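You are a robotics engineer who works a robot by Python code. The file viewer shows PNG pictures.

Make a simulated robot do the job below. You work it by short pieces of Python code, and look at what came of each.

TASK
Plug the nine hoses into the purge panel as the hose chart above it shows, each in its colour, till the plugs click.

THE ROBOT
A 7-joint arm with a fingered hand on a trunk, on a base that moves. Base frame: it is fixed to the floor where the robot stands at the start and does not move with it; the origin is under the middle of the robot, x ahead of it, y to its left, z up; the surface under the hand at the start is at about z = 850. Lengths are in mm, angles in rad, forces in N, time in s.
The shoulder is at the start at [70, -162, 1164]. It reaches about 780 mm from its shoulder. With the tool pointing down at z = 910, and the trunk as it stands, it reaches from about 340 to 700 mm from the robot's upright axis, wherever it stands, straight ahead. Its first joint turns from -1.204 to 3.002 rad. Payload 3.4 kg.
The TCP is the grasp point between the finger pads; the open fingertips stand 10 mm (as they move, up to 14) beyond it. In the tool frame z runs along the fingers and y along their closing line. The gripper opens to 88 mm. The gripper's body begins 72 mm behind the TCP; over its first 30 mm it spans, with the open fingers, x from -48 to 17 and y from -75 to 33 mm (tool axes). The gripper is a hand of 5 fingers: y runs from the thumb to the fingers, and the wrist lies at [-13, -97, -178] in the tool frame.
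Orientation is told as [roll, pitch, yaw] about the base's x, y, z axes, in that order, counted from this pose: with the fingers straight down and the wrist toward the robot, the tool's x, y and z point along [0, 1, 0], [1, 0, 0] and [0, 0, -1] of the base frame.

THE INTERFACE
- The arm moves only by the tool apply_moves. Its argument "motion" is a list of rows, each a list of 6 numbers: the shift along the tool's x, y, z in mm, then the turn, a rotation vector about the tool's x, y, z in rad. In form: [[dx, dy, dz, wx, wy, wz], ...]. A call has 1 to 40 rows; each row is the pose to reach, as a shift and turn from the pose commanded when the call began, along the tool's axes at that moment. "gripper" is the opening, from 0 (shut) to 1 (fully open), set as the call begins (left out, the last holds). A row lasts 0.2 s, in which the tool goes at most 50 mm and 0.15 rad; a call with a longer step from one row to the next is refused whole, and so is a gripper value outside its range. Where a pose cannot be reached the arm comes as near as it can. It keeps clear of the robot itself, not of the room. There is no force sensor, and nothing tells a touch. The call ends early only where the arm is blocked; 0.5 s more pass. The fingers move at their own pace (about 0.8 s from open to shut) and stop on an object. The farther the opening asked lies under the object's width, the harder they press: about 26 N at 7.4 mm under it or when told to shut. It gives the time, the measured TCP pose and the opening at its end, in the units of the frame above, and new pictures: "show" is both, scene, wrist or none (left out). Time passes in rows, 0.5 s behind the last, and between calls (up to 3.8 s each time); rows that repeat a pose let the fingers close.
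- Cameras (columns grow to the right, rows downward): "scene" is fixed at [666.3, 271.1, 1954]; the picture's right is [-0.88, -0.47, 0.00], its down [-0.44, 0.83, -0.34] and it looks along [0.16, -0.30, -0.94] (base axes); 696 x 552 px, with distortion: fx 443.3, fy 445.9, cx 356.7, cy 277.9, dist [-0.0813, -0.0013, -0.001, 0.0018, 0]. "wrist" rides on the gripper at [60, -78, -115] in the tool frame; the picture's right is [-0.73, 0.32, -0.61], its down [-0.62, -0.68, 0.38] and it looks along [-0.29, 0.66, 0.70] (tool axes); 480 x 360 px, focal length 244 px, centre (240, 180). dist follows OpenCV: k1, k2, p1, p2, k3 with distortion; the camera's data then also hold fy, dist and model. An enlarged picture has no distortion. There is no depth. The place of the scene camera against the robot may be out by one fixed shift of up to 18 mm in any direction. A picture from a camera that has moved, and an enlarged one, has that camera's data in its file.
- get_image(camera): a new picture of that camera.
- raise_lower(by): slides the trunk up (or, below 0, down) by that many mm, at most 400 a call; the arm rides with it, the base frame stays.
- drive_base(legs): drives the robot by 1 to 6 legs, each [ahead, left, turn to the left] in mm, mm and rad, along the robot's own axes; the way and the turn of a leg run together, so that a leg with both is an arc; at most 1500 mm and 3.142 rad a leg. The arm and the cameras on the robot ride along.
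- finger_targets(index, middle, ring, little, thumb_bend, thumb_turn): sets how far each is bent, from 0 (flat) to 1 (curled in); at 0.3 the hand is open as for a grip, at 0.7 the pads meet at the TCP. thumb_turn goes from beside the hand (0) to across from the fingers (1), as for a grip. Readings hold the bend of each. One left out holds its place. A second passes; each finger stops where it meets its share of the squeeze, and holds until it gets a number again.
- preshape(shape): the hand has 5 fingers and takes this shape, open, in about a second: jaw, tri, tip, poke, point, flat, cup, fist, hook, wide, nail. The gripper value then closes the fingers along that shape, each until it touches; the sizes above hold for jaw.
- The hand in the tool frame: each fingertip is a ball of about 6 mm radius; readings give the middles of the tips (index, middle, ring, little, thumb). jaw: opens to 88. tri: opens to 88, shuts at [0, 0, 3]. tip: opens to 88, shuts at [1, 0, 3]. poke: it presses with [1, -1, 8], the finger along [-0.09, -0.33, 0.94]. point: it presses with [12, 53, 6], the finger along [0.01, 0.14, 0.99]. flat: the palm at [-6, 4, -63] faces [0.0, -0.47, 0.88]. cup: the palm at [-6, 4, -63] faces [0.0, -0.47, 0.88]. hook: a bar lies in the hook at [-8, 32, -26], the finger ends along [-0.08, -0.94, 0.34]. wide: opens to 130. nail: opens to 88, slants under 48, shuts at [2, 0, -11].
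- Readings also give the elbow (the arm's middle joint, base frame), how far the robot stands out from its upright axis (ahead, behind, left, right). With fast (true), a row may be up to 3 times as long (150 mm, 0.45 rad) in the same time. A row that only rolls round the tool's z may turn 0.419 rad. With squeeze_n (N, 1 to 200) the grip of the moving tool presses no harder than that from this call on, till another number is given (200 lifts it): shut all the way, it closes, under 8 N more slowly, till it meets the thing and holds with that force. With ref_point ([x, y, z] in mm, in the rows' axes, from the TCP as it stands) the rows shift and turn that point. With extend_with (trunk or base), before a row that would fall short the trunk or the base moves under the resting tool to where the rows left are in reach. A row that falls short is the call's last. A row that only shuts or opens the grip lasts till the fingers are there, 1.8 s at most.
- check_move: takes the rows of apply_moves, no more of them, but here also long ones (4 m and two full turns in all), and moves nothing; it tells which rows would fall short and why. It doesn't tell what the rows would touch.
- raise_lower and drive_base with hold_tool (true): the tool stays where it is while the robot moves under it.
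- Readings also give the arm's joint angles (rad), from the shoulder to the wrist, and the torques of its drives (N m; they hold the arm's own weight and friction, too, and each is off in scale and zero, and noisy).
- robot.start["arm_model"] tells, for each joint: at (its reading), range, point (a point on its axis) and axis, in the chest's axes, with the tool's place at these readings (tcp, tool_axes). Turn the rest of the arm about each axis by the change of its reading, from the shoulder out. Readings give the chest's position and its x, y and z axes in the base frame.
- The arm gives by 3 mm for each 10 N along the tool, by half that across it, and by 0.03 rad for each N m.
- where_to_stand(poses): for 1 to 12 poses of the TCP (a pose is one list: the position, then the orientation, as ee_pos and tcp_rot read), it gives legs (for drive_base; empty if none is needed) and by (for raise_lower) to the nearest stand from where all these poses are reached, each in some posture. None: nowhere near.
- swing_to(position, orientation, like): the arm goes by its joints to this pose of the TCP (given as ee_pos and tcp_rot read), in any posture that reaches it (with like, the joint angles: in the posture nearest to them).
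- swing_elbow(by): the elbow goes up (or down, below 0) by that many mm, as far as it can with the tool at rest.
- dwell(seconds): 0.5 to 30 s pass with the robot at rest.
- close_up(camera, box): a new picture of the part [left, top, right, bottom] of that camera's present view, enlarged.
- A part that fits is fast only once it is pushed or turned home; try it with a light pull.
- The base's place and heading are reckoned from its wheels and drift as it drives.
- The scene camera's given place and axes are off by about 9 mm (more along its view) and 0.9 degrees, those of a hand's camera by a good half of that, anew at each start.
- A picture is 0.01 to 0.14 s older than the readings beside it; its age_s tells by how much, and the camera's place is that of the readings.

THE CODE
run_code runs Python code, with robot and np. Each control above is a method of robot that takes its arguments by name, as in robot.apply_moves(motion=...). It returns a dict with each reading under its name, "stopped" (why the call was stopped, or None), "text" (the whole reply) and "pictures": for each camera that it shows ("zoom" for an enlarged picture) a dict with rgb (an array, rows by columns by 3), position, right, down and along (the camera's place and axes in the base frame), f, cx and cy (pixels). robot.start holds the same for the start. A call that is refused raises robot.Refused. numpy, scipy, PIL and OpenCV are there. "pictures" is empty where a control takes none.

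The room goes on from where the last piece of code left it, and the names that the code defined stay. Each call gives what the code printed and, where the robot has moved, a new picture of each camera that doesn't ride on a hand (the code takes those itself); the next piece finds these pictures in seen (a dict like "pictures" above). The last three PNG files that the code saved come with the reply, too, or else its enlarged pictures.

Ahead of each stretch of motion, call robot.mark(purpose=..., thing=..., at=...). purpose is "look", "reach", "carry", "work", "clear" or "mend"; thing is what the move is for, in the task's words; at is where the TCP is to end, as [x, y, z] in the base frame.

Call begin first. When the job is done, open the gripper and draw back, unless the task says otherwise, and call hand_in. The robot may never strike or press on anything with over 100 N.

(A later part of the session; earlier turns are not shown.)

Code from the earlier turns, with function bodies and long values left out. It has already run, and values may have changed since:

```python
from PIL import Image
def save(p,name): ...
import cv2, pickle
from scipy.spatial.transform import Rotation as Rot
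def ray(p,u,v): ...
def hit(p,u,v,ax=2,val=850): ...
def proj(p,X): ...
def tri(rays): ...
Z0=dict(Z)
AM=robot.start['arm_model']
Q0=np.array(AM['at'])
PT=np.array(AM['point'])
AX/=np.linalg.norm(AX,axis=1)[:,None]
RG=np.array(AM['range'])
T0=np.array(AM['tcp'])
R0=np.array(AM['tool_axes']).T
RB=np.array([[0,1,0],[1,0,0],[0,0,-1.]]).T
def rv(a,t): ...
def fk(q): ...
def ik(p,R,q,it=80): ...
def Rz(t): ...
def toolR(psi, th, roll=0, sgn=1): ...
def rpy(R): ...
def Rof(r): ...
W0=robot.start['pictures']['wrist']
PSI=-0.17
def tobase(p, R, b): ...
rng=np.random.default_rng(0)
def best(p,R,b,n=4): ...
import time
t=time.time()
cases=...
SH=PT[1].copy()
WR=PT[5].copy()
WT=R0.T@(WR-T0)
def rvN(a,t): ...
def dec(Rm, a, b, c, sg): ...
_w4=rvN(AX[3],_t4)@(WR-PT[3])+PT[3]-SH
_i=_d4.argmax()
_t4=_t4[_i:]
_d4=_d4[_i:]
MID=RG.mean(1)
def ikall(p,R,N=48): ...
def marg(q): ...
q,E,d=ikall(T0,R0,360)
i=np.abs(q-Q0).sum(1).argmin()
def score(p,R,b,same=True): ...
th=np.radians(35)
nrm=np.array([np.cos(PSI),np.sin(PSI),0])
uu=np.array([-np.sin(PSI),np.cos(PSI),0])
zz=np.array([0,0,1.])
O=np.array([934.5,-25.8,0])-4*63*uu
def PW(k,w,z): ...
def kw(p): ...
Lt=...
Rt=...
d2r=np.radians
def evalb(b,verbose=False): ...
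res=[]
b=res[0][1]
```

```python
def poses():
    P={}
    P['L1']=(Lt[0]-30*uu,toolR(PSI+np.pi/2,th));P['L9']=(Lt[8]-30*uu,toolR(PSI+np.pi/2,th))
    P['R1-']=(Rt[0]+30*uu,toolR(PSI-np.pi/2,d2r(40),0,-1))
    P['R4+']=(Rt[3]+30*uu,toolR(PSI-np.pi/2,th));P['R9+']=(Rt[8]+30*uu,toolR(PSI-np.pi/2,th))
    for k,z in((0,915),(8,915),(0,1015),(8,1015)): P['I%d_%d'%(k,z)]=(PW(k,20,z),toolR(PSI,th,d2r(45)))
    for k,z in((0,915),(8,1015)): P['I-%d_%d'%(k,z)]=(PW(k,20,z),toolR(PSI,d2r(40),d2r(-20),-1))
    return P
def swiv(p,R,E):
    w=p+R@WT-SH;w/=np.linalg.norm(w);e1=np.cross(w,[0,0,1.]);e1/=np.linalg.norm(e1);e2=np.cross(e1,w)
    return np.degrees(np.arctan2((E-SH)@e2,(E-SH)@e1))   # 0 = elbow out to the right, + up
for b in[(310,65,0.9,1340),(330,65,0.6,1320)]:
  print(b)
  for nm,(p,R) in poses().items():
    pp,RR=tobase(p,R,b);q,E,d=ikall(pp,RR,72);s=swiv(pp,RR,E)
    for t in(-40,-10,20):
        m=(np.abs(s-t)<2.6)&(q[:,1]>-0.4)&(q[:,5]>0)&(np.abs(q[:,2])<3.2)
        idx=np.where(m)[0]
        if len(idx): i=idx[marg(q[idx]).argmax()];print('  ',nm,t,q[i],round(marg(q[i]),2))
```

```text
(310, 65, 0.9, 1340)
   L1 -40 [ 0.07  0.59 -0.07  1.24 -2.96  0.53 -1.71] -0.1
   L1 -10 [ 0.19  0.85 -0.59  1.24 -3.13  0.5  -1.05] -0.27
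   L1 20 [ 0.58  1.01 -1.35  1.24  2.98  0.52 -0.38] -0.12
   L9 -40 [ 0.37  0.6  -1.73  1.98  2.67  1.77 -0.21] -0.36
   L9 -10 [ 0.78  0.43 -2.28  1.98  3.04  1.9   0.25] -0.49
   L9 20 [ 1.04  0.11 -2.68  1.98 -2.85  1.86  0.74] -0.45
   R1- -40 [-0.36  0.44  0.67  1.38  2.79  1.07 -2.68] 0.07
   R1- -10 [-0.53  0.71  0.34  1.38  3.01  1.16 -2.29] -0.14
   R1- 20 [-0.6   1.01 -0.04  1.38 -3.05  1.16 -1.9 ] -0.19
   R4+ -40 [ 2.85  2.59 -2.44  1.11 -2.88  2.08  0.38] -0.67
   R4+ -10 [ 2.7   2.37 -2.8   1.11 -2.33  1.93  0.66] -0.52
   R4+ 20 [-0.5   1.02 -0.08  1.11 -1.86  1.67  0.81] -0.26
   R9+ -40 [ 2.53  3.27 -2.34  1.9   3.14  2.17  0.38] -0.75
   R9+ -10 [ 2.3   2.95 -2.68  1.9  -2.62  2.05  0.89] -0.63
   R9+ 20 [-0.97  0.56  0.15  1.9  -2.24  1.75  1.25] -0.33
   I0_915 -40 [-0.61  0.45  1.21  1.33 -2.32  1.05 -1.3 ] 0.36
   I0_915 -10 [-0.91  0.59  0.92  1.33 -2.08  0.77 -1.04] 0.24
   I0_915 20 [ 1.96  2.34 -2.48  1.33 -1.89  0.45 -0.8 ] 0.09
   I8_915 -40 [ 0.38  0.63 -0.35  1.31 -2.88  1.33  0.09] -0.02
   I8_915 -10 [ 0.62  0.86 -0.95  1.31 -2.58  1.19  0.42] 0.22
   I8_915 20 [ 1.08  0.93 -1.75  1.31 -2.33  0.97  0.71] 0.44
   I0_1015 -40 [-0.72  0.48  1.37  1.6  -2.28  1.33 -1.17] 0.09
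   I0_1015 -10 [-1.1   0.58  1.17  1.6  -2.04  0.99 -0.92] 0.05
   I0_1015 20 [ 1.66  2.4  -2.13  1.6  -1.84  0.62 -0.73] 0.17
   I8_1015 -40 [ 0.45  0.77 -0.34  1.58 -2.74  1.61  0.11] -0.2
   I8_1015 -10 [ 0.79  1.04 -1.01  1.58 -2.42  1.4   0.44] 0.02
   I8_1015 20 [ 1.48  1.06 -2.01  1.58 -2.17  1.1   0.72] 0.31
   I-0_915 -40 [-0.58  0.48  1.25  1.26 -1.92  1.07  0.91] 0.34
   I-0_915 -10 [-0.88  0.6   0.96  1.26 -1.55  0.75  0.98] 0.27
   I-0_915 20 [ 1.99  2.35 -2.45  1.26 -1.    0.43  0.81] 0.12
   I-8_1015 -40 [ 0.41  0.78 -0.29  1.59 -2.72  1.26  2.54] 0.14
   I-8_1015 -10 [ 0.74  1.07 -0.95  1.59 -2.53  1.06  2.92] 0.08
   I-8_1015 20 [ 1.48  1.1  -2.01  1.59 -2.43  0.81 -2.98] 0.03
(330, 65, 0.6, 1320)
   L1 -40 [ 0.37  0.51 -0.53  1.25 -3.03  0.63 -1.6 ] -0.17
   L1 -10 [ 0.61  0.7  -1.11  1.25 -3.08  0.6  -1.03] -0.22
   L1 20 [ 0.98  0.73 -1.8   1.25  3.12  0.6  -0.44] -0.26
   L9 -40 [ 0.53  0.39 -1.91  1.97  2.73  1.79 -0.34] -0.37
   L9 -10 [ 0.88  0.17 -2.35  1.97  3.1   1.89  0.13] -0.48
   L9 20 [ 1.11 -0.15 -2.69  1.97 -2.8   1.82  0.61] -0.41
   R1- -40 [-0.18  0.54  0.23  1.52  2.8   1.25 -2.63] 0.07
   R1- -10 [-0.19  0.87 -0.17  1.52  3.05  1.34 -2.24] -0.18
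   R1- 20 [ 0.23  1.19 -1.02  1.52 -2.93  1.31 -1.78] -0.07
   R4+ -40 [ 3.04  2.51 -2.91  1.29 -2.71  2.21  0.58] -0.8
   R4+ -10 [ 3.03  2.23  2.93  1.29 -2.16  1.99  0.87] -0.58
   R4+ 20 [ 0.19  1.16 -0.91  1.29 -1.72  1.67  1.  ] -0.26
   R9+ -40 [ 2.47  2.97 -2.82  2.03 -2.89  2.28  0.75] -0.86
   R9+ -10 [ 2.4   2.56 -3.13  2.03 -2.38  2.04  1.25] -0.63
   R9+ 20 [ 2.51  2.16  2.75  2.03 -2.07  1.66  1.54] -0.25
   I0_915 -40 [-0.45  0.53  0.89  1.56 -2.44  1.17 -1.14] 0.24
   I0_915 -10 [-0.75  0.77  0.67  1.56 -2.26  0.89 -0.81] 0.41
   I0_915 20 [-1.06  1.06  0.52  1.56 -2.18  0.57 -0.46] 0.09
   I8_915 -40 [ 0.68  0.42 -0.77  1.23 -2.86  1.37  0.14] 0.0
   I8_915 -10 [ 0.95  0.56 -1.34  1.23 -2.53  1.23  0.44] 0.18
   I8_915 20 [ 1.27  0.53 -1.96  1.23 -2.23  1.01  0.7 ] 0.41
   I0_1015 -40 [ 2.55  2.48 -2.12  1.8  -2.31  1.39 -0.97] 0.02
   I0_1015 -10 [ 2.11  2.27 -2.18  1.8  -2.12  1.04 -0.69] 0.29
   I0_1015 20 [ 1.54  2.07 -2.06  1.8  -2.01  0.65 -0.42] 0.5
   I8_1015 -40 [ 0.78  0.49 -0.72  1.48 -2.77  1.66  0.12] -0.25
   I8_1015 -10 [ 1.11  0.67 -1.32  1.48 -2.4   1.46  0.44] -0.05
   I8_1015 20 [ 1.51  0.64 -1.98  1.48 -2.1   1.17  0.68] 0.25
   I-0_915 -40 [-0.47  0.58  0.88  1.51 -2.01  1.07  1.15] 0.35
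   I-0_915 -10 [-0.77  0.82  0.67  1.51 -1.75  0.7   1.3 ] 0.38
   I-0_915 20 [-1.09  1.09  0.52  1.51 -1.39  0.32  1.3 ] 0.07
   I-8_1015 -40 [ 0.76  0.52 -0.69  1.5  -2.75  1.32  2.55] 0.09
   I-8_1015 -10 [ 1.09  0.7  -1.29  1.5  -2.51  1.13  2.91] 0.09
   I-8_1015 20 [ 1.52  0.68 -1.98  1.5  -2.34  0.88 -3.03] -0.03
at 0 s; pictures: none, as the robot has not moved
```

```python
def fam(p,R,b,lo=-75,hi=60):
    pp,RR=tobase(p,R,b);q,E,d=ikall(pp,RR,72)
    if not len(q): return -9,None,None
    s=swiv(pp,RR,E)
    q[:,6]=(q[:,6]+1.5)%(2*np.pi)-1.5
    m=marg(q);ok=(s>lo)&(s<hi)&(q[:,5]<0)&(q[:,1]<1.6)&(E[:,2]+b[3]>980)&((E[:,1]<-170)|(E[:,0]>230))
    m=np.where(ok,m,-9);i=m.argmax()
    return min(m[i],(_d4[0]-d)/100),q[i],s[i]
for b in[(330,65,-0.17,1280),(330,65,0.15,1280),(330,65,0.45,1300),(330,65,0.75,1320)]:
    print(b,'L',np.array([fam(Lt[i]-30*uu,toolR(PSI+np.pi/2,th),b)[0] for i in(0,4,8)]),'R-',np.array([fam(Rt[i]+30*uu,toolR(PSI-np.pi/2,d2r(40),0,-1),b)[0] for i in(0,4,8)]),'R+',np.array([fam(Rt[i]+30*uu,toolR(PSI-np.pi/2,th,0,1),b)[0] for i in(3,5,8)]))
    for k,z in((0,915),(4,915),(8,915),(0,1015),(4,1015),(8,1015)):
        print('  ',k,z,'+',np.array([fam(PW(k,20,z),toolR(PSI,th,d2r(r)),b)[0] for r in(0,30,45,60,75,90,110)]),'-',np.array([fam(PW(k,20,z),toolR(PSI,d2r(40),d2r(r),-1),b)[0] for r in(-45,-20,0,20)]))
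```

```text
(330, 65, -0.17, 1280) L [-9.    0.27 -0.11] R- [ 0.22 -0.1  -0.39] R+ [-0.8  -0.96  0.09]
   0 915 + [-0.04  0.25  0.42  0.61  0.64  0.37 -9.  ] - [ 0.65  0.9  -0.07 -0.18]
   4 915 + [-0.13 -0.05  0.07  0.23  0.39  0.58  0.52] - [0.46 0.73 0.86 0.41]
   8 915 + [-9.   -9.   -9.   -9.    0.    0.05 -9.  ] - [-9.   -9.   -9.    0.02]
   0 1015 + [-0.06  0.15  0.29  0.47  0.79  0.64  0.4 ] - [ 0.53  0.75 -0.21 -0.21]
   4 1015 + [-0.19 -0.17 -0.08  0.02  0.15  0.31  0.7 ] - [0.44 0.68 0.9  0.97]
   8 1015 + [-9.   -9.   -9.   -0.04  0.03  0.11  0.31] - [-9.   -9.    0.14  0.28]
(330, 65, 0.15, 1280) L [ 0.4   0.35 -0.06] R- [ 0.17 -0.18 -0.45] R+ [-0.89 -0.99  0.14]
   0 915 + [-0.05  0.23  0.41  0.62  0.85  0.58  0.16] - [ 0.64  0.95 -0.01 -0.06]
   4 915 + [-0.3  -0.15 -0.    0.16  0.34  0.63  0.87] - [0.43 0.71 0.88 0.76]
   8 915 + [-9.   -9.    0.05  0.06  0.02  0.45  0.35] - [-9.    0.24  0.48  0.52]
   0 1015 + [-0.13  0.16  0.31  0.48  0.81  0.65  0.41] - [ 0.46  0.77 -0.45 -0.3 ]
   4 1015 + [-0.35 -0.28 -0.17 -0.02  0.12  0.26  0.77] - [0.36 0.6  0.67 0.73]
   8 1015 + [-9.   -0.14 -0.14 -0.05  0.02  0.29  0.79] - [-9.    0.45  0.64  0.76]
(330, 65, 0.45, 1300) L [ 0.7   0.42 -0.1 ] R- [ 0.24  0.03 -0.56] R+ [-0.85 -0.91  0.27]
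   0 915 + [0.04 0.3  0.51 0.55 0.57 0.48 0.04] - [ 0.79 -0.02  0.16 -0.08]
   4 915 + [-0.37 -0.15  0.02  0.21  0.39  0.91  0.84] - [0.4  0.74 0.78 0.77]
   8 915 + [-9.   -0.1  -0.    0.06  0.19  0.72  0.61] - [0.15 0.64 0.84 0.83]
   0 1015 + [-0.12  0.16  0.27  0.34  0.39  0.42  0.3 ] - [ 0.31  0.16 -0.33 -0.44]
   4 1015 + [-0.44 -0.3  -0.16 -0.    0.15  0.32  0.77] - [0.29 0.53 0.55 0.64]
   8 1015 + [-9.   -0.3  -0.25 -0.11  0.03  0.45  0.98] - [0.34 0.56 0.73 0.91]
(330, 65, 0.75, 1320) L [ 0.8   0.5  -0.18] R- [ 0.39  0.13 -0.83] R+ [-0.76 -0.81  0.19]
   0 915 + [ 0.2   0.34  0.41  0.42  0.42  0.21 -9.  ] - [ 0.3  -0.33 -0.15 -0.16]
   4 915 + [-0.31 -0.09  0.11  0.3   0.8   0.94  0.71] - [0.46 0.69 0.77 0.67]
   8 915 + [-9.   -0.18 -0.03  0.08  0.31  0.97  0.75] - [0.42 0.64 0.84 1.03]
   0 1015 + [-0.11  0.13  0.22  0.26  0.25  0.26  0.15] - [ 0.2  -0.89 -0.54 -0.36]
   4 1015 + [-0.46 -0.25 -0.08  0.08  0.26  0.45  0.61] - [0.23 0.44 0.51 0.63]
   8 1015 + [-0.32 -0.38 -0.29 -0.14  0.07  0.67  0.86] - [0.32 0.51 0.72 0.77]
at 0 s; pictures: none, as the robot has not moved
```

```python
def evalb2(b,verbose=False):
    o={}
    o['L']=[fam(Lt[i]-30*uu,toolR(PSI+np.pi/2,th),b,-90)[0] for i in(0,4,8)]
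    o['R-']=[fam(p,toolR(PSI-np.pi/2+dy,d2r(40),0,-1),b,-90)[0] for p,dy in((Rt[1]+30*uu,0),(Rt[5]+30*uu,0),(Rt[6]+30*uu,0),(Rt[8]+30*uu,0))]
    o['I+']=[max(fam(PW(k,20,z),toolR(PSI,th,d2r(r)),b,-90)[0] for r in(60,85)) for k in(0,8) for z in(915,1015)]
    o['I-']=[max(fam(PW(k,20,z),toolR(PSI,d2r(40),d2r(r),-1),b,-90)[0] for r in(-40,0)) for k in(0,8) for z in(915,1015)]
    if verbose: print(b,{k:np.round(v,2).tolist() for k,v in o.items()})
    return min(min(v) for v in o.values())
res=[]
t=time.time()
for x in(180,220,260,300):
  for y in(0,60,120,180):
    for h in(0.2,0.5,0.8,1.1):
      for z in(1250,1320,1390):
        res.append((evalb2((x,y,h,z)),(x,y,h,z)))
res.sort(reverse=True)
for s,b in res[:10]: evalb2(b,True)
print(time.time()-t)
```

```text
(300, 120, 0.2, 1320) {'L': [0.19, 0.57, 0.38], 'R-': [0.54, 0.43, 0.45, 0.24], 'I+': [0.48, 0.87, 0.35, 0.33], 'I-': [0.85, 0.74, 0.34, 0.75]}
(260, 120, 0.5, 1320) {'L': [0.24, 0.61, 0.48], 'R-': [0.62, 0.44, 0.45, 0.18], 'I+': [0.25, 0.49, 0.42, 0.33], 'I-': [0.67, 0.2, 0.43, 0.84]}
(260, 60, 0.5, 1320) {'L': [0.11, 0.58, 0.32], 'R-': [0.5, 0.32, 0.34, 0.2], 'I+': [0.59, 0.55, 0.27, 0.3], 'I-': [0.93, 0.52, 0.24, 0.64]}
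(300, 120, 0.5, 1390) {'L': [0.09, 0.74, 0.48], 'R-': [0.62, 0.54, 0.47, 0.2], 'I+': [0.13, 0.57, 0.36, 0.46], 'I-': [0.58, 0.43, 0.36, 0.91]}
(260, 60, 0.8, 1320) {'L': [0.41, 0.58, 0.32], 'R-': [0.57, 0.32, 0.33, 0.06], 'I+': [0.5, 0.3, 0.59, 0.28], 'I-': [0.31, 0.06, 0.6, 0.9]}
(300, 120, 0.5, 1320) {'L': [0.56, 0.57, 0.3], 'R-': [0.57, 0.44, 0.4, 0.05], 'I+': [0.5, 0.4, 0.65, 0.3], 'I-': [0.87, 0.23, 0.76, 0.86]}
(220, 60, 0.8, 1320) {'L': [0.1, 0.63, 0.45], 'R-': [0.61, 0.37, 0.34, 0.12], 'I+': [0.24, 0.35, 0.27, 0.36], 'I-': [0.32, 0.04, 0.27, 0.67]}
(260, 120, 0.2, 1250) {'L': [0.22, 0.46, -0.03], 'R-': [0.31, 0.0, 0.09, 0.08], 'I+': [0.48, 0.65, 0.36, 0.25], 'I-': [0.78, 0.57, 0.3, 0.56]}
(220, 60, 0.5, 1250) {'L': [0.14, 0.46, -0.09], 'R-': [0.29, -0.07, 0.01, 0.03], 'I+': [0.6, 0.5, 0.28, 0.27], 'I-': [0.84, 0.56, 0.2, 0.46]}
(220, 0, 1.1, 1320) {'L': [0.17, 0.61, 0.4], 'R-': [0.59, 0.21, 0.18, -0.1], 'I+': [0.37, 0.26, 0.34, 0.34], 'I-': [0.12, -0.02, 0.33, 0.74]}
9.90462327003479
at 0 s; pictures: none, as the robot has not moved
```

```python
robot.mark(purpose='reach',thing='left plug of a red hose',at=[775,185,860])
r=robot.raise_lower(by=156,hold_tool=True); print(r['text'])
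r=robot.drive_base(legs=[[311,67.5,0.35]]); print(r['text'])
r=robot.preshape(shape='tip'); print(r['text'])
LAST=r
r=robot.get_image(camera='wrist'); save(r['pictures']['wrist'],'c.png')
```

```text
clock: 2.8
ee_pos: [444.6, -105.7, 1134.2]
tcp_rot: [0.001, 0.001, 0.002]
finger_gap: 87.6
shape: jaw
bend: [0.3, 0.3, 0.3, 0.3, 0.3, 0.97]
fingertips: [[5.4, 49.6, 1.6], [-8.6, 50.0, 2.7], [-22.5, 50.3, 0.3], [-35.9, 48.4, -16.1], [-0.1, -49.5, 1.0]]
joint angles: [2.124, 0.693, -2.264, 2.33, 0.951, -1.108, 1.815]
joint torques: [6.53, -2.24, 4.36, -1.36, -0.54, -0.33, 0.1]
elbow: [293.9, -342.3, 1436.6]
trunk travel left (down, up): [-806.0, 134.0]
robot x, y, heading: [-2.9, -0.3, 0.001]
stands out: [509.0, 261.0, 261.0, 418.0]
chest position: [1.1, -1.6, 1320.9]
chest axes: [[1.0, 0.0, -0.0006], [0.0, 1.0, 0.0015], [0.0006, -0.0015, 1.0]]
clock: 5.4
ee_pos: [741.9, 180.9, 1133.4]
tcp_rot: [0.002, 0.001, 0.361]
finger_gap: 87.6
shape: jaw
bend: [0.3, 0.3, 0.3, 0.3, 0.3, 0.97]
fingertips: [[5.4, 49.6, 1.6], [-8.6, 50.0, 2.7], [-22.5, 50.3, 0.3], [-35.9, 48.4, -16.1], [-0.1, -49.5, 1.0]]
joint angles: [2.124, 0.693, -2.264, 2.33, 0.951, -1.108, 1.813]
joint torques: [7.04, -1.2, 4.42, -0.67, -0.51, -0.2, 0.06]
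elbow: [681.5, -94.7, 1438.4]
trunk travel left (down, up): [-807.0, 133.0]
robot x, y, heading: [283.5, 116.6, 0.357]
stands out: [510.0, 261.0, 261.0, 417.0]
chest position: [290.4, 121.1, 1320.8]
chest axes: [[0.9354, 0.3537, -0.0015], [-0.3537, 0.9354, 0.0013], [0.0019, -0.0007, 1.0]]
clock: 6.3
ee_pos: [741.3, 180.4, 1135.4]
tcp_rot: [0.002, 0.001, 0.361]
finger_gap: 85.9
shape: tip
bend: [0.31, 0.92, 0.93, 0.92, 0.33, 0.97]
fingertips: [[0.2, 48.3, 2.2], [-7.3, -3.0, -37.7], [-21.6, -5.6, -43.9], [-30.9, -7.6, -47.0], [-0.1, -49.5, 1.0]]
joint angles: [2.126, 0.693, -2.264, 2.33, 0.951, -1.108, 1.815]
joint torques: [7.06, -1.89, 4.36, -1.09, -0.45, -0.27, 0.06]
elbow: [681.5, -94.7, 1438.4]
trunk travel left (down, up): [-807.0, 133.0]
robot x, y, heading: [283.5, 116.6, 0.357]
stands out: [500.0, 261.0, 261.0, 418.0]
chest position: [289.1, 120.3, 1320.1]
chest axes: [[0.9354, 0.3536, -0.0006], [-0.3536, 0.9354, 0.0015], [0.0011, -0.0012, 1.0]]
at 6 s; pictures: scene, c.png
```

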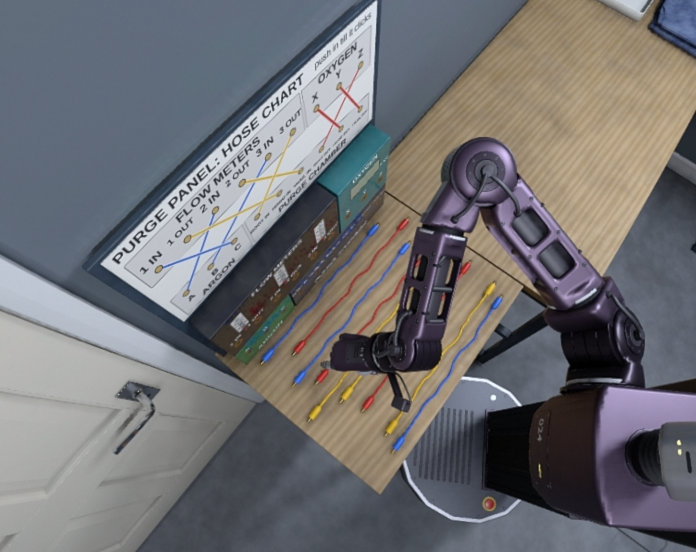

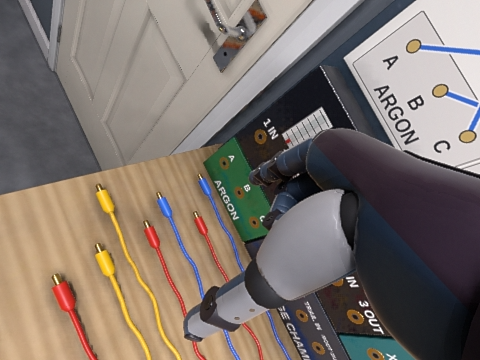

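```python
def zoomat(cam,X,half,base=None):
    if base is None: base=robot.get_image(camera=cam)['pictures'][cam]
    u,v=proj(base,X)[0];H,W=base['rgb'].shape[:2];hw=half;hh=half*H/W
    u=min(max(u,hw),W-hw);v=min(max(v,hh),H-hh)
    return robot.close_up(camera=cam,box=[int(round(u-hw)),int(round(v-hh)),int(round(u+hw)),int(round(v+hh))])['pictures']['zoom']
def mosaic(ims,name,cols=2):
    ims=[np.asarray(i['rgb'] if isinstance(i,dict) else i).astype(np.uint8) for i in ims]
    h=max(i.shape[0] for i in ims);w=max(i.shape[1] for i in ims);rows=-(-len(ims)//cols)
    M=np.zeros((rows*h,cols*w,3),np.uint8)
    for k,i in enumerate(ims):M[k//cols*h:k//cols*h+i.shape[0],k%cols*w:k%cols*w+i.shape[1]]=i
    Image.fromarray(M).save(name)
W1=robot.get_image(camera='wrist')['pictures']['wrist']
V1=[robot.close_up(camera='wrist',box=b)['pictures']['zoom'] for b in([200,120,300,195],[205,170,305,245],[290,280,396,360],[110,180,230,270])]
mosaic(V1,'a.png')
S1=robot.close_up(camera='scene',box=[305,320,425,420])['pictures']['zoom'];save(S1,'b.png')
print({a:b for a,b in W1.items() if a!='rgb'})
Rt_=Rof(LAST['tcp_rot']);print(Rt_.T@(W1['position']-LAST['ee_pos']),Rt_.T@W1['right'],Rt_.T@W1['down'],Rt_.T@W1['along'])
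```

```text
{'position': array([ 647.8,  208.3, 1249.1]), 'right': array([ 0.56, -0.57,  0.61]), 'down': array([-0.42, -0.82, -0.38]), 'along': array([ 0.72, -0.04, -0.7 ]), 'f': 243.9, 'cx': 240.0, 'cy': 180.0, 'age_s': 0.025}
[  59.35  -77.73 -113.5 ] [-0.73  0.32 -0.61] [-0.62 -0.68  0.38] [-0.29  0.66  0.7 ]
at 6 s; pictures: a.png, b.png
```

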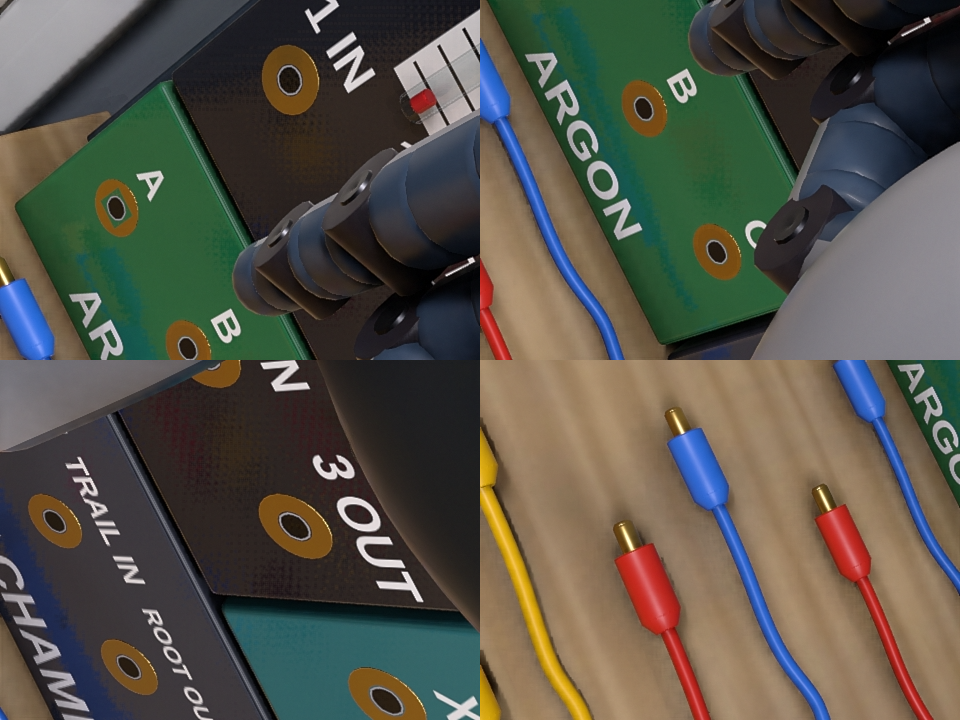

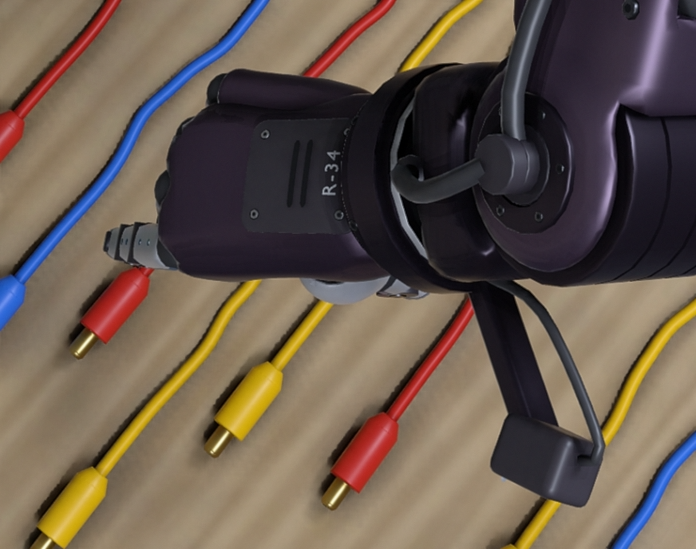

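```python
from scipy import ndimage as ndi, optimize as opt
def rectify(p,X,e1,e2,half=30,res=0.25):
    s=np.arange(-half,half+res/2,res);A,B=np.meshgrid(s,s)
    P=X+A.reshape(-1,1)*e1+B.reshape(-1,1)*e2
    uv=proj(p,P).astype(np.float32).reshape(len(s),len(s),2)-0.5
    im=cv2.remap(np.asarray(p['rgb']).astype(np.uint8),uv[...,0],uv[...,1],cv2.INTER_CUBIC,borderMode=cv2.BORDER_CONSTANT)
    return im,s
def find_socket(p,X,half=28,rr=(4.2,11.5)):
    res=0.25;im,s=rectify(p,X,-uu,-zz,half,res);f=im.astype(float)
    br=(f[...,0]-f[...,2])/(f.sum(2)+40)   # brass-ness
    lum=f.mean(2)
    t=np.arange(-14,14.01,res);A,B=np.meshgrid(t,t);rad=np.hypot(A,B)
    T=np.where((rad>6)&(rad<10.5),1.,0);N=np.where((rad<4)|((rad>12.5)&(rad<14)),1.,0);T=T/T.sum()-N/N.sum()
    sc=cv2.filter2D(np.clip(br,0,0.3).astype(np.float32),-1,T.astype(np.float32),borderType=cv2.BORDER_REPLICATE)
    m=int(8/res);sc[:m]=sc[-m:]=-9;sc[:,:m]=sc[:,-m:]=-9
    j,i=np.unravel_index(sc.argmax(),sc.shape);c=np.array([s[i],s[j]]);q=sc.max()
    g=ndi.gaussian_filter(lum,1.2);ang=np.linspace(0,2*np.pi,48,endpoint=False);rs=np.arange(2.2,6.01,0.1)
    ok=False;r0=0;e=9
    for it in range(3):
        xs=(c[0]+np.outer(np.cos(ang),rs)+half)/res;ys=(c[1]+np.outer(np.sin(ang),rs)+half)/res
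        pr=ndi.map_coordinates(g,[ys,xs],order=1);d=np.gradient(pr,axis=1);k=d.argmax(1);rk=rs[k]
        A_=np.c_[np.cos(ang),np.sin(ang),np.ones(48),np.cos(2*ang),np.sin(2*ang)];w=np.ones(48)
        for _ in range(6):
            x=np.linalg.lstsq(A_*w[:,None],rk*w,rcond=None)[0];rz=A_@x-rk;w=1/np.sqrt(1+(rz/0.15)**2)
        c=c+x[:2];r0=x[2];e=np.median(np.abs(rz))
    Xc=X-c[0]*uu-c[1]*zz
    vis=im.copy();cv2.circle(vis,(int((c[0]+half)/res*16),int((c[1]+half)/res*16)),int(r0/res*16),(0,255,0),1,cv2.LINE_AA,4)
    return dict(uv=proj(p,Xc)[0],X=Xc,q=q,r=r0,e=e,vis=vis)
SOCK={('L',k):PW(k,0,918) for k in range(9)};SOCK.update({('U',k):PW(k,0,1020) for k in range(9)})
OBS=[]   # (view id, cam, label, normalised x,y, pose)
def normxy(p,uv):
    o,d=ray(p,*uv);return np.array([d@p['right'],d@p['down']])/(d@p['along'])
def pose_of(p): return np.array(p['position'],float),np.c_[p['right'],p['down'],p['along']]
def scan(cam,keys=None,fix=lambda p:p,halfmm=45):
    base=fix(robot.get_image(camera=cam)['pictures'][cam]);H,W=base['rgb'].shape[:2];out={}
    for key in(keys or SOCK):
        X=SOCK[key];dep=(X-base['position'])@base['along']
        if dep<30:continue
        u,v=proj(base,X)[0]
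        if not(6<u<W-6 and 6<v<H-6):continue
        p=zoomat(cam,X,max(W/12,halfmm*base['f']/dep),base);pf=fix(p)
        o=find_socket(pf,X);o['xy']=normxy(pf,o['uv']);o['pose']=pose_of(p);out[key]=o
    return out
sc=scan('wrist')
for k,o in sc.items():print(k,o['X']-SOCK[k],round(o['q'],3),round(o['r'],2),round(o['e'],2))
mosaic([o['vis'] for o in sc.values()],'a.png',6);scW1=sc
sc=scan('scene')
for k,o in sc.items():print(k,o['X']-SOCK[k],round(o['q'],3),round(o['r'],2),round(o['e'],2))
mosaic([o['vis'] for o in sc.values()],'b.png',6);scS=sc
```

```text
('L', 3) [ 1.93 11.26 -5.21] 0.249 4.26 0.04
('L', 4) [ -1.51  -8.78 -18.  ] 0.005 3.86 0.66
('L', 5) [  2.69  15.66 -18.98] 0.005 4.01 0.96
('L', 6) [ 1.9  11.1  -2.49] 0.256 4.27 0.05
('L', 7) [ 1.89 11.   -1.58] 0.256 4.28 0.04
('L', 8) [ 1.87 10.88 -0.7 ] 0.198 4.26 0.05
('U', 3) [ 1.71  9.94 -3.91] 0.201 4.31 0.03
('U', 4) [ 1.36  7.94 -3.75] 0.096 3.44 0.31
('U', 5) [ 3.14 18.26 19.62] 0.0 4.13 0.52
('U', 6) [ 0.19  1.13 -3.28] 0.001 4.11 0.41
('U', 7) [  1.71   9.94 -14.66] 0.043 4.6 0.17
('U', 8) [1.63 9.5  0.5 ] 0.23 4.29 0.04
('L', 0) [-0.6  -3.52  5.41] 0.149 3.94 0.09
('L', 1) [-0.55 -3.23  5.48] 0.135 3.89 0.09
('L', 2) [-0.43 -2.51  6.82] 0.095 3.89 0.1
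('L', 3) [-0.39 -2.27  7.34] 0.129 3.95 0.1
('L', 4) [-0.36 -2.1   7.93] 0.139 3.95 0.09
('L', 5) [-0.34 -1.97  8.28] 0.166 3.92 0.07
('L', 6) [-0.36 -2.08  8.77] 0.156 3.98 0.06
('L', 7) [-0.34 -1.98  9.46] 0.096 3.99 0.07
('L', 8) [-0.38 -2.22  9.72] 0.147 3.99 0.09
('U', 0) [-0.62 -3.63  6.3 ] 0.218 4.03 0.05
('U', 1) [-0.48 -2.78  7.2 ] 0.231 4.03 0.06
('U', 2) [-0.42 -2.47  7.51] 0.197 4.05 0.05
('U', 3) [-0.38 -2.19  7.85] 0.135 4.0 0.05
('U', 4) [-0.31 -1.83  8.9 ] 0.152 4.01 0.06
('U', 5) [-0.28 -1.64  9.28] 0.144 4.02 0.06
('U', 6) [-0.28 -1.62  9.62] 0.156 4.06 0.05
('U', 7) [-0.29 -1.68 10.05] 0.14 4.0 0.06
('U', 8) [-0.33 -1.95 10.7 ] 0.148 4.07 0.04
at 6 s; pictures: a.png, b.png
```

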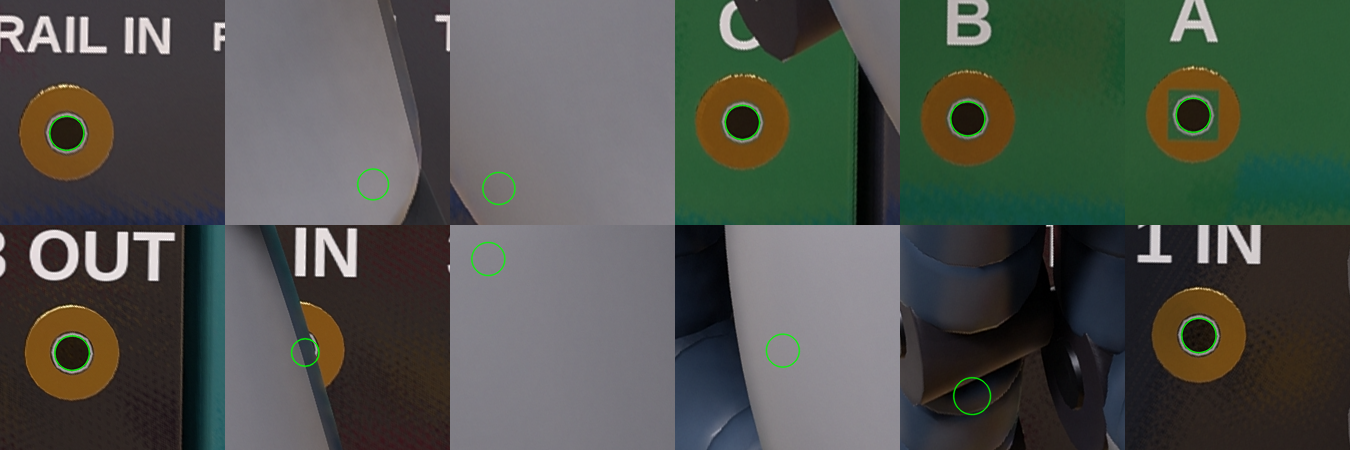

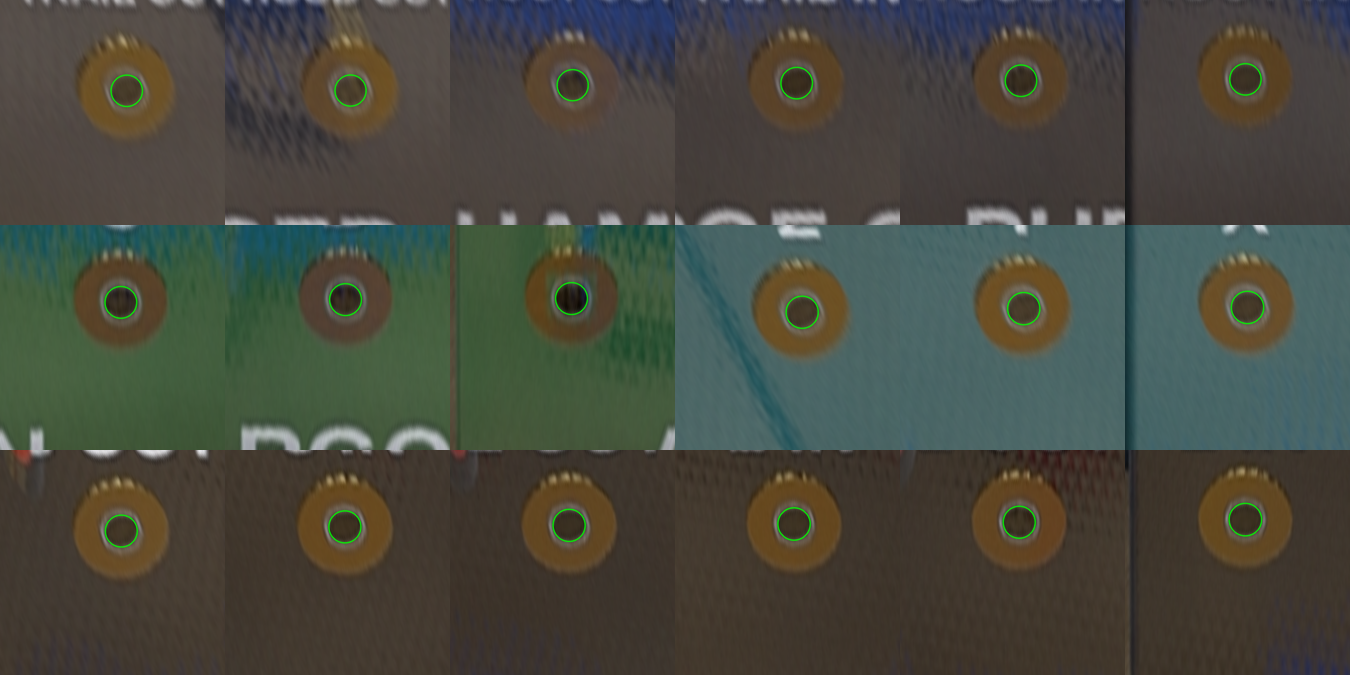

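```python
from scipy.spatial.transform import Slerp
VIEWS=[]
def addview(sc,cam='wrist',tag=''):
    ob={k:o['xy'] for k,o in sc.items() if o['e']<0.13 and o['q']>0.08 and 3.7<o['r']<4.6}
    if ob: VIEWS.append(dict(cam=cam,pose=next(iter(sc.values()))['pose'],ob=ob,tag=tag))
    return list(ob)
print(addview(scW1,tag='w1'),len(addview(scS,'scene')))
CMD=[np.array(LAST['ee_pos'],float),Rof(LAST['tcp_rot'])]
def plan(wps,v=42,w=0.13,blend=35,slow_end=True):
    """rows through waypoints [(p,R)], corners rounded, eased at both ends"""
    P=[CMD[0]]+[np.array(p,float) for p,_ in wps];Rs=[CMD[1]]+[R for _,R in wps]
    L=[max(np.linalg.norm(P[i+1]-P[i]),np.linalg.norm(Rot.from_matrix(Rs[i+1]@Rs[i].T).as_rotvec())*v/w,1e-3) for i in range(len(P)-1)]
    S=np.r_[0,np.cumsum(L)];sl=Slerp(S,Rot.from_matrix(np.array(Rs)));tot=S[-1]
    n=max(1,int(np.ceil(tot/v+ (1.5 if tot>v else 0.5))))
    sp=np.minimum(1,np.minimum((np.arange(n)+1)/2.0,(n-np.arange(n))/2.5));ss=np.cumsum(sp)/sp.sum()*tot
    out=[]
    for s in ss:
        h=min(blend,s,tot-s);k=np.clip(s+np.linspace(-h,h,9),0,tot)
        p=np.array([np.interp(k,S,np.array(P)[:,j]).mean() for j in range(3)]);R=sl(k).mean().as_matrix()
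        out.append((p,R))
    return out
def rows_of(path):
    return [np.r_[CMD[1].T@(p-CMD[0]),Rot.from_matrix(CMD[1].T@R).as_rotvec()].tolist() for p,R in path]
def run(path,**kw):
    global LAST
    for i in range(0,len(path),40):
        seg=path[i:i+40]
        r=robot.apply_moves(motion=rows_of(seg),**kw);LAST=r
        CMD[0],CMD[1]=seg[-1][0].copy(),seg[-1][1].copy()
        dp=np.array(r['ee_pos'])-CMD[0];dr=Rot.from_matrix(Rof(r['tcp_rot'])@CMD[1].T).as_rotvec()
        print('t',r['clock'],'pos',r['ee_pos'],'err',dp,np.round(dr,3).tolist(),'gap',r['finger_gap'],'q',np.round(r['joint angles'],2).tolist(),'chest z',r['chest position'][2],'stopped',r['stopped'])
        if r['stopped']: print(r['text']);break
    return r
def go(wps,v=42,w=0.13,blend=35,**kw): return run(plan(wps,v,w,blend),**kw)
def chk(wps,**k):
    path=plan(wps,**k);print(len(path),robot.check_move(motion=rows_of(path[:40]))['text'])
Rp=toolR(PSI+np.pi/2,th)
g=Lt[3]-32*uu+[0,8,0]
print(g)
chk([(g+[0,0,100],Rp),(g,Rp)])
robot.mark(purpose='reach',thing='left plug of a red hose',at=g.round().tolist())
r=go([(g+[0,0,100],Rp)],gripper=0.4)
print(r['text'])
save(robot.get_image(camera='wrist')['pictures']['wrist'],'c.png')
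```

```text
[('L', 3), ('L', 6), ('L', 7), ('L', 8), ('U', 3), ('U', 8)] 18
[802.22 190.49 862.  ]
11 every row is in reach
fingertips at the last pose, as now bent (base frame): [[849.0, 184.0, 860.0], [793.0, 164.0, 889.0], [788.0, 150.0, 886.0], [784.0, 141.0, 883.0], [752.0, 200.0, 861.0]]
t 9.3 pos [799.7, 191.4, 962.6] err [-2.52  0.91  0.6 ] [-0.004, -0.001, -0.0] gap 32.3 q [1.25, 0.83, -2.0, 1.96, 0.05, -0.99, 2.61] chest z 1321.1 stopped None
clock: 9.3
ee_pos: [799.7, 191.4, 962.6]
tcp_rot: [0.607, -0.002, -0.17]
finger_gap: 32.3
shape: tip
bend: [0.54, 0.93, 0.95, 0.96, 0.55, 1.0]
fingertips: [[0.5, 23.2, 4.3], [-6.9, -3.2, -38.9], [-21.5, -6.3, -46.5], [-30.1, -7.1, -51.8], [0.3, -25.6, 3.7]]
joint angles: [1.25, 0.826, -1.998, 1.965, 0.054, -0.99, 2.609]
joint torques: [6.9, 1.51, 4.88, 2.21, -0.5, -0.36, 0.05]
elbow: [682.0, -123.7, 1237.0]
joints allow a turn about the tool's z of: [1.396, -1.047]
trunk travel left (down, up): [-807.0, 133.0]
robot x, y, heading: [283.5, 116.6, 0.357]
stands out: [537.0, 261.0, 261.0, 444.0]
chest position: [289.5, 120.1, 1321.1]
chest axes: [[0.9354, 0.3536, -0.0007], [-0.3536, 0.9354, 0.0017], [0.0013, -0.0014, 1.0]]
at 9 s; pictures: scene, c.png
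```

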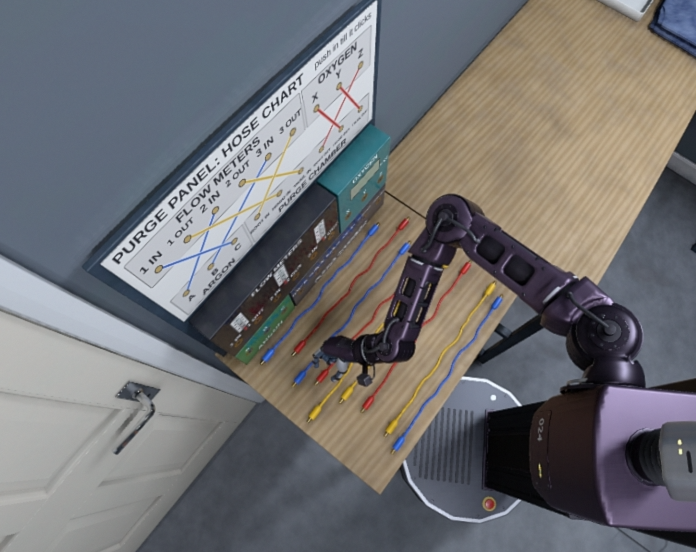

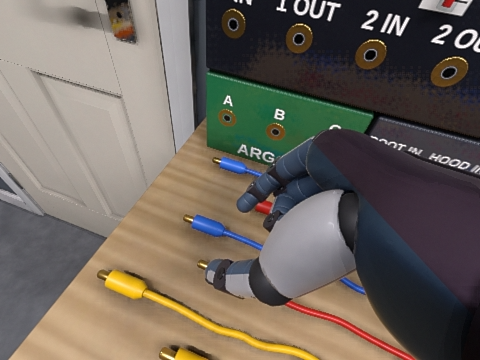

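```python
sc=scan('wrist');print(addview(sc,tag='w2'))
for k,o in sc.items():print(k,o['X']-SOCK[k],round(o['q'],3),round(o['r'],2),round(o['e'],2))
W2=robot.get_image(camera='wrist')['pictures']['wrist']
V2=[robot.close_up(camera='wrist',box=b)['pictures']['zoom'] for b in([85,250,165,310],[170,195,250,255],[200,135,280,195],[185,245,265,305])]
mosaic(V2,'a.png')
S2=robot.close_up(camera='scene',box=[285,320,405,415])['pictures']['zoom'];save(S2,'b.png')
Rt_=Rof(LAST['tcp_rot']);print(Rt_.T@(W2['position']-LAST['ee_pos']),np.round(Rt_.T@pose_of(W2)[1],4).tolist())
print([ (v['f'],v['cx'],v['cy']) for v in V2])
```

```text
[('L', 7), ('L', 8), ('U', 5), ('U', 6), ('U', 7), ('U', 8)]
('L', 4) [ -2.83 -16.48  -6.39] 0.003 4.09 0.39
('L', 5) [1.16 6.74 8.  ] 0.007 4.52 0.78
('L', 6) [-1.56 -9.07 14.94] 0.012 4.43 0.48
('L', 7) [ 1.38  8.02 -4.12] 0.257 4.32 0.04
('L', 8) [ 1.37  7.98 -2.96] 0.196 4.31 0.06
('U', 5) [ 1.01  5.89 -4.86] 0.299 4.36 0.03
('U', 6) [ 1.1   6.41 -3.86] 0.297 4.35 0.02
('U', 7) [ 1.16  6.73 -2.88] 0.297 4.33 0.05
('U', 8) [ 1.17  6.82 -1.89] 0.296 4.32 0.03
[  58.05  -78.62 -114.26] [[-0.7266, -0.6227, -0.2903], [0.3221, -0.6821, 0.6565], [-0.6068, 0.3835, 0.6963]]
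[(1463.2, 930.0, -420.0), (1463.2, 420.0, -90.0), (1463.2, 240.0, 270.0), (1463.2, 330.0, -390.0)]
at 9 s; pictures: a.png, b.png
```

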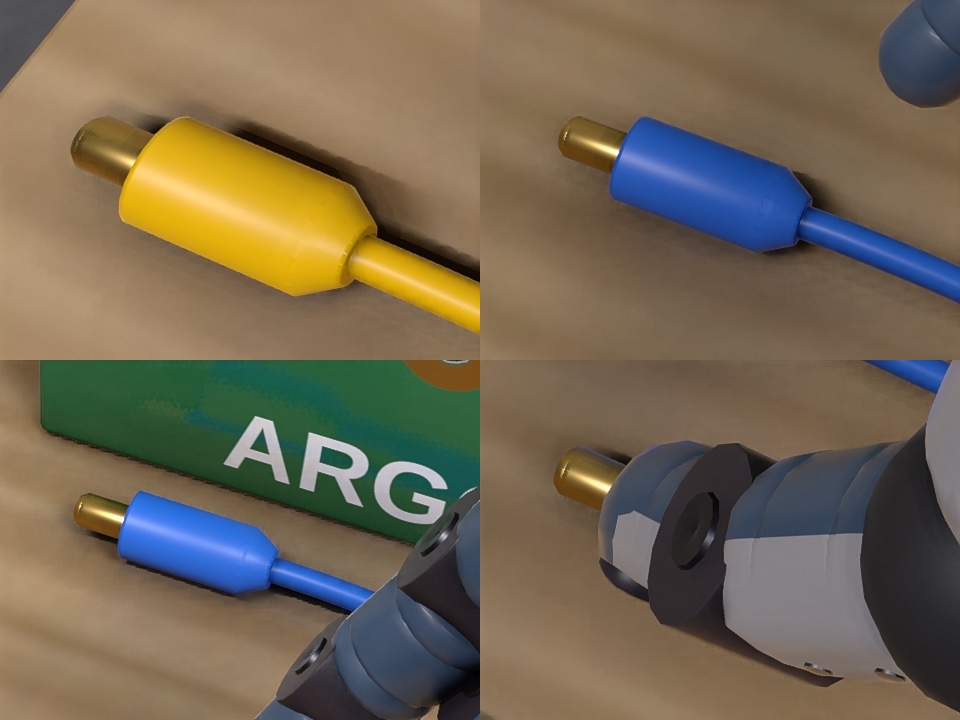

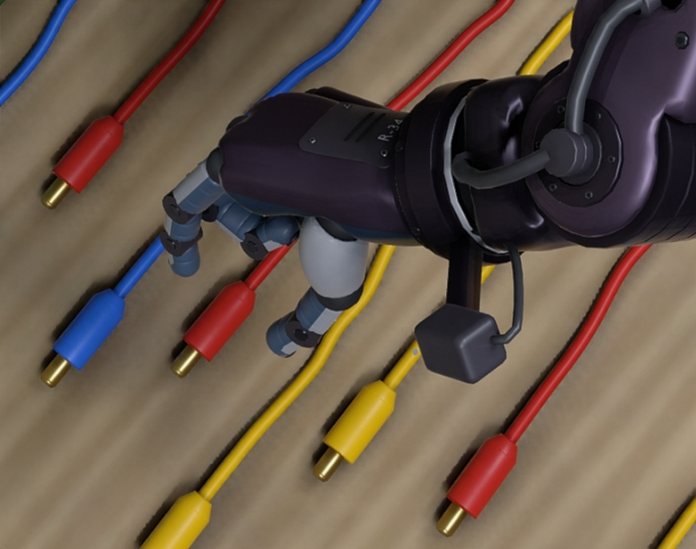

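```python
DIM=dict(R=8.0,Lc=27.0,Lt=8.0,rt=4.5,rp=4.0,Lp=14.0)
_ang=np.linspace(0,2*np.pi,72,endpoint=False)
def basis(a):
    e1=np.cross(a,[0,0,1.]) if abs(a[2])<0.9 else np.cross(a,[1.,0,0]);e1/=np.linalg.norm(e1);return e1,np.cross(a,e1)
def profiles(D):
    R=D['R'];rp=D['rp']
    return [np.array([[0,R-0.8],[-0.8,R],[-D['Lc'],R],[-D['Lc']-D['Lt'],D['rt']]]),np.array([[D['Lp'],rp-1.5],[D['Lp']-0.45,rp-0.45],[D['Lp']-1.5,rp],[0,rp]])]
def solid(S,a,D,e=None):
    e1,e2=basis(a) if e is None else e
    C=np.outer(np.cos(_ang),e1)+np.outer(np.sin(_ang),e2)
    return [np.vstack([S+a*s+C*r for s,r in pr]) for pr in profiles(D)]
def plugness(rgb,col):
    f=np.asarray(rgb).astype(np.float32);R,G,B=f[...,0],f[...,1],f[...,2];s=f.sum(2)+25
    if col=='r':m=(R-np.maximum(G,B))/s-0.2
    elif col=='b':m=(B-np.maximum(R,G))/s-0.16
    else:m=np.minimum((np.minimum(R,G)-B)/s-0.215,(G-0.62*R)/s*3)
    return m
def contour(p,S,a,D,step=3.0):
    so=solid(S,a,D);uv=[proj(p,x) for x in so];hi=[cv2.convexHull(u.astype(np.float32),returnPoints=False)[:,0] for u in uv]
    hp=[u[h].astype(np.float32) for u,h in zip(uv,hi)];out=[]
    hose=proj(p,[S-a*(D['Lc']+D['Lt']-1),S-a*(D['Lc']+D['Lt']+12)]);ppm=p['f']/((S-p['position'])@p['along'])
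    for k in(0,1):
        u=uv[k];h=hi[k];c=u.mean(0);acc=0
        for i,j in zip(h,np.roll(h,-1)):
            d=u[j]-u[i];L=np.linalg.norm(d)
            if L<1e-6:continue
            n=np.array([d[1],-d[0]])/L
            if n@(u[i]-c)<0:n=-n
            while acc<L:
                t=acc/L;x=u[i]+t*d;acc+=step
                if cv2.pointPolygonTest(hp[1-k],(float(x[0]),float(x[1])),True)>-0.5*ppm:continue
                hd=hose[1]-hose[0];tt=np.clip((x-hose[0])@hd/(hd@hd),0,1)
                if np.linalg.norm(x-hose[0]-tt*hd)<3.6*ppm:continue
                out.append((k,i,j,t,x[0],x[1],n[0],n[1]))
            acc-=L
    return np.array(out),hp,ppm
def edges(p,col,C,rng_px,usepin):
    if '_m' not in p or p.get('_c')!=col:
        p['_m']=cv2.GaussianBlur(plugness(p['rgb'],col),(0,0),0.8);p['_c']=col;p['_f']=cv2.GaussianBlur(np.asarray(p['rgb']).astype(np.float32),(0,0),0.7)
    H,W=p['_m'].shape;s=np.arange(-rng_px-3,rng_px+3.01,0.5)
    X=(C[:,4:5]+C[:,6:7]*s-0.5).astype(np.float32);Y=(C[:,5:6]+C[:,7:8]*s-0.5).astype(np.float32)
    m=cv2.remap(p['_m'],X,Y,cv2.INTER_LINEAR);f=cv2.remap(p['_f'],X,Y,cv2.INTER_LINEAR)
    g=np.linalg.norm(np.gradient(f,axis=1),axis=2);off=np.full(len(C),np.nan)
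    inb=(X.min(1)>0)&(X.max(1)<W-1)&(Y.min(1)>0)&(Y.max(1)<H-1)
    for i in np.where(inb)[0]:
        if C[i,0]==0:
            k=np.where((m[i,:-1]>0)&(m[i,1:]<=0))[0];k=k[(k>=5)&(k<len(s)-6)]
            if not len(k):continue
            k=k[np.abs(s[k]).argmin()];lo,hi=k-4,k+6
        else:
            if not usepin:continue
            k=5+g[i,5:-6].argmax();lo,hi=k-3,k+4
            if g[i,k]<4:continue
        w=g[i,lo:hi]**3;off[i]=(w*s[lo:hi]).sum()/(w.sum()+1e-9)
    return off
def fitplug(pics,col,S,a,prior=None,D=None,fitD=(),rngs=(4,2.5,1.5,0.8,0.6),coarse=0,pin=True):
    D=dict(D or DIM);S=np.array(S,float);a=np.array(a,float)/np.linalg.norm(a)
    if coarse:
        rays=[]
        for p in pics:
            C,hp,ppm=contour(p,S,a,D);m=(plugness(p['rgb'],col)>0).astype(np.float32);H,W=m.shape
            pad=int(coarse*ppm);M=np.zeros((H,W),np.uint8);cv2.fillConvexPoly(M,hp[0].astype(np.int32),1)
            Md=cv2.dilate(M,np.ones((int(3*ppm)|1,)*2,np.uint8));T=(2.*M-Md).astype(np.float32)
            cc=cv2.matchTemplate(cv2.copyMakeBorder(m,pad,pad,pad,pad,cv2.BORDER_CONSTANT,value=0),T,cv2.TM_CCORR)
            j,i=np.unravel_index(cc.argmax(),cc.shape);c=proj(p,S)[0]+[i-pad,j-pad];rays.append(ray(p,*c))
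        A=np.eye(3)*0.02;b=S*0.02
        for o,d in rays:M=np.eye(3)-np.outer(d,d);A+=M;b+=M@o
        S=np.linalg.solve(A,b)
    for it,rg in enumerate(rngs):
        e1,e2=basis(a);ms=[]
        for p in pics:
            C,hp,ppm=contour(p,S,a,D)
            if not len(C):continue
            off=edges(p,col,C,max(rg*ppm,2),pin and it>=2);ok=np.isfinite(off);ms.append((p,C[ok],off[ok],ppm,len(C)))
        def par(x):
            a2=a+x[3]*e1+x[4]*e2;a2/=np.linalg.norm(a2);D2=dict(D)
            for n,v in zip(fitD,x[5:]):D2[n]+=v
            return S+x[:3],a2,D2
        def res(x):
            S2,a2,D2=par(x);f1=e1-a2*(e1@a2);f1/=np.linalg.norm(f1);so=np.array(solid(S2,a2,D2,(f1,np.cross(a2,f1))));o=[]
            for p,C,off,ppm,_ in ms:
                if not len(C):continue
                k=C[:,0].astype(int);t=C[:,3:4];uv=proj(p,so[k,C[:,1].astype(int)]*(1-t)+so[k,C[:,2].astype(int)]*t)
                e=(((uv-C[:,4:6])*C[:,6:8]).sum(1)-off)/ppm;c=max(rg/5,0.7/ppm)
                o.append(np.sign(e)*np.sqrt(np.log1p((e/c)**2))*c/max(0.3,2/ppm))
            o.append(x[:3]/20);o.append(x[3:5]/0.3);o.append(x[5:]/3)
            if prior:o.append(np.atleast_1d(prior(S2,a2)))
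            return np.concatenate(o)
        r=opt.least_squares(res,np.zeros(5+len(fitD)),x_scale=np.r_[1,1,1,.03,.03,np.ones(len(fitD))],max_nfev=15)
        S,a,D=par(r.x)
    info=[]
    for p in pics:
        C,hp,ppm=contour(p,S,a,D);off=edges(p,col,C,max(0.8*ppm,2),pin) if len(C) else np.array([]);good=np.abs(off)<max(0.25*ppm,1)
        info.append('%d/%d'%(good.sum(),len(C)))
    return dict(S=S,a=a,D=D,info=info,sd=np.sqrt(np.diag(np.linalg.inv(r.jac.T@r.jac))))
def draw(p,S,a,D=None,extra=()):
    im=np.asarray(p['rgb']).astype(np.uint8).copy();C,hp,ppm=contour(p,S,a,D or DIM)
    for c in C[::2]: cv2.circle(im,(int((c[4]-.5)*16),int((c[5]-.5)*16)),10,(0,255,0),-1,cv2.LINE_AA,4)
    for X in extra:
        u,v=proj(p,X)[0];cv2.drawMarker(im,(int(u),int(v)),(255,0,255),cv2.MARKER_CROSS,9,1)
    return im
ontable=lambda z,s=0.3:(lambda S,a:np.array([(S[2]-z)/s,a[2]/0.005]))
ims=[]
for p,col,i in((V2[0],'y',4),(V2[1],'b',2),(V2[2],'b',0)):
    S=Lt[i]-14*uu+[0,8,-4]
    f=fitplug([p],col,S,uu,ontable(858),fitD=('R','Lc','Lt','rt','rp','Lp'),coarse=15,rngs=(4,2.5,2,1.5,1,0.8,0.6))
    print(f['S'],f['a'],{k:round(v,2) for k,v in f['D'].items()},f['info']);ims.append(draw(p,f['S'],f['a'],f['D']))
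mosaic(ims,'a.png')
```

```text
[785.57 296.72 858.  ] [ 0.18  0.98 -0.  ] {'R': np.float64(7.97), 'Lc': np.float64(28.8), 'Lt': np.float64(6.04), 'rt': np.float64(4.57), 'rp': np.float64(3.89), 'Lp': np.float64(12.53)} ['239/240']
[859.29 240.66 858.  ] [0.19 0.98 0.  ] {'R': np.float64(7.86), 'Lc': np.float64(28.5), 'Lt': np.float64(5.79), 'rt': np.float64(4.72), 'rp': np.float64(3.91), 'Lp': np.float64(12.63)} ['190/196']
[957.73 231.42 858.  ] [0.18 0.98 0.  ] {'R': np.float64(7.83), 'Lc': np.float64(28.18), 'Lt': np.float64(6.27), 'rt': np.float64(4.6), 'rp': np.float64(3.99), 'Lp': np.float64(12.6)} ['150/156']
at 9 s; pictures: a.png
```

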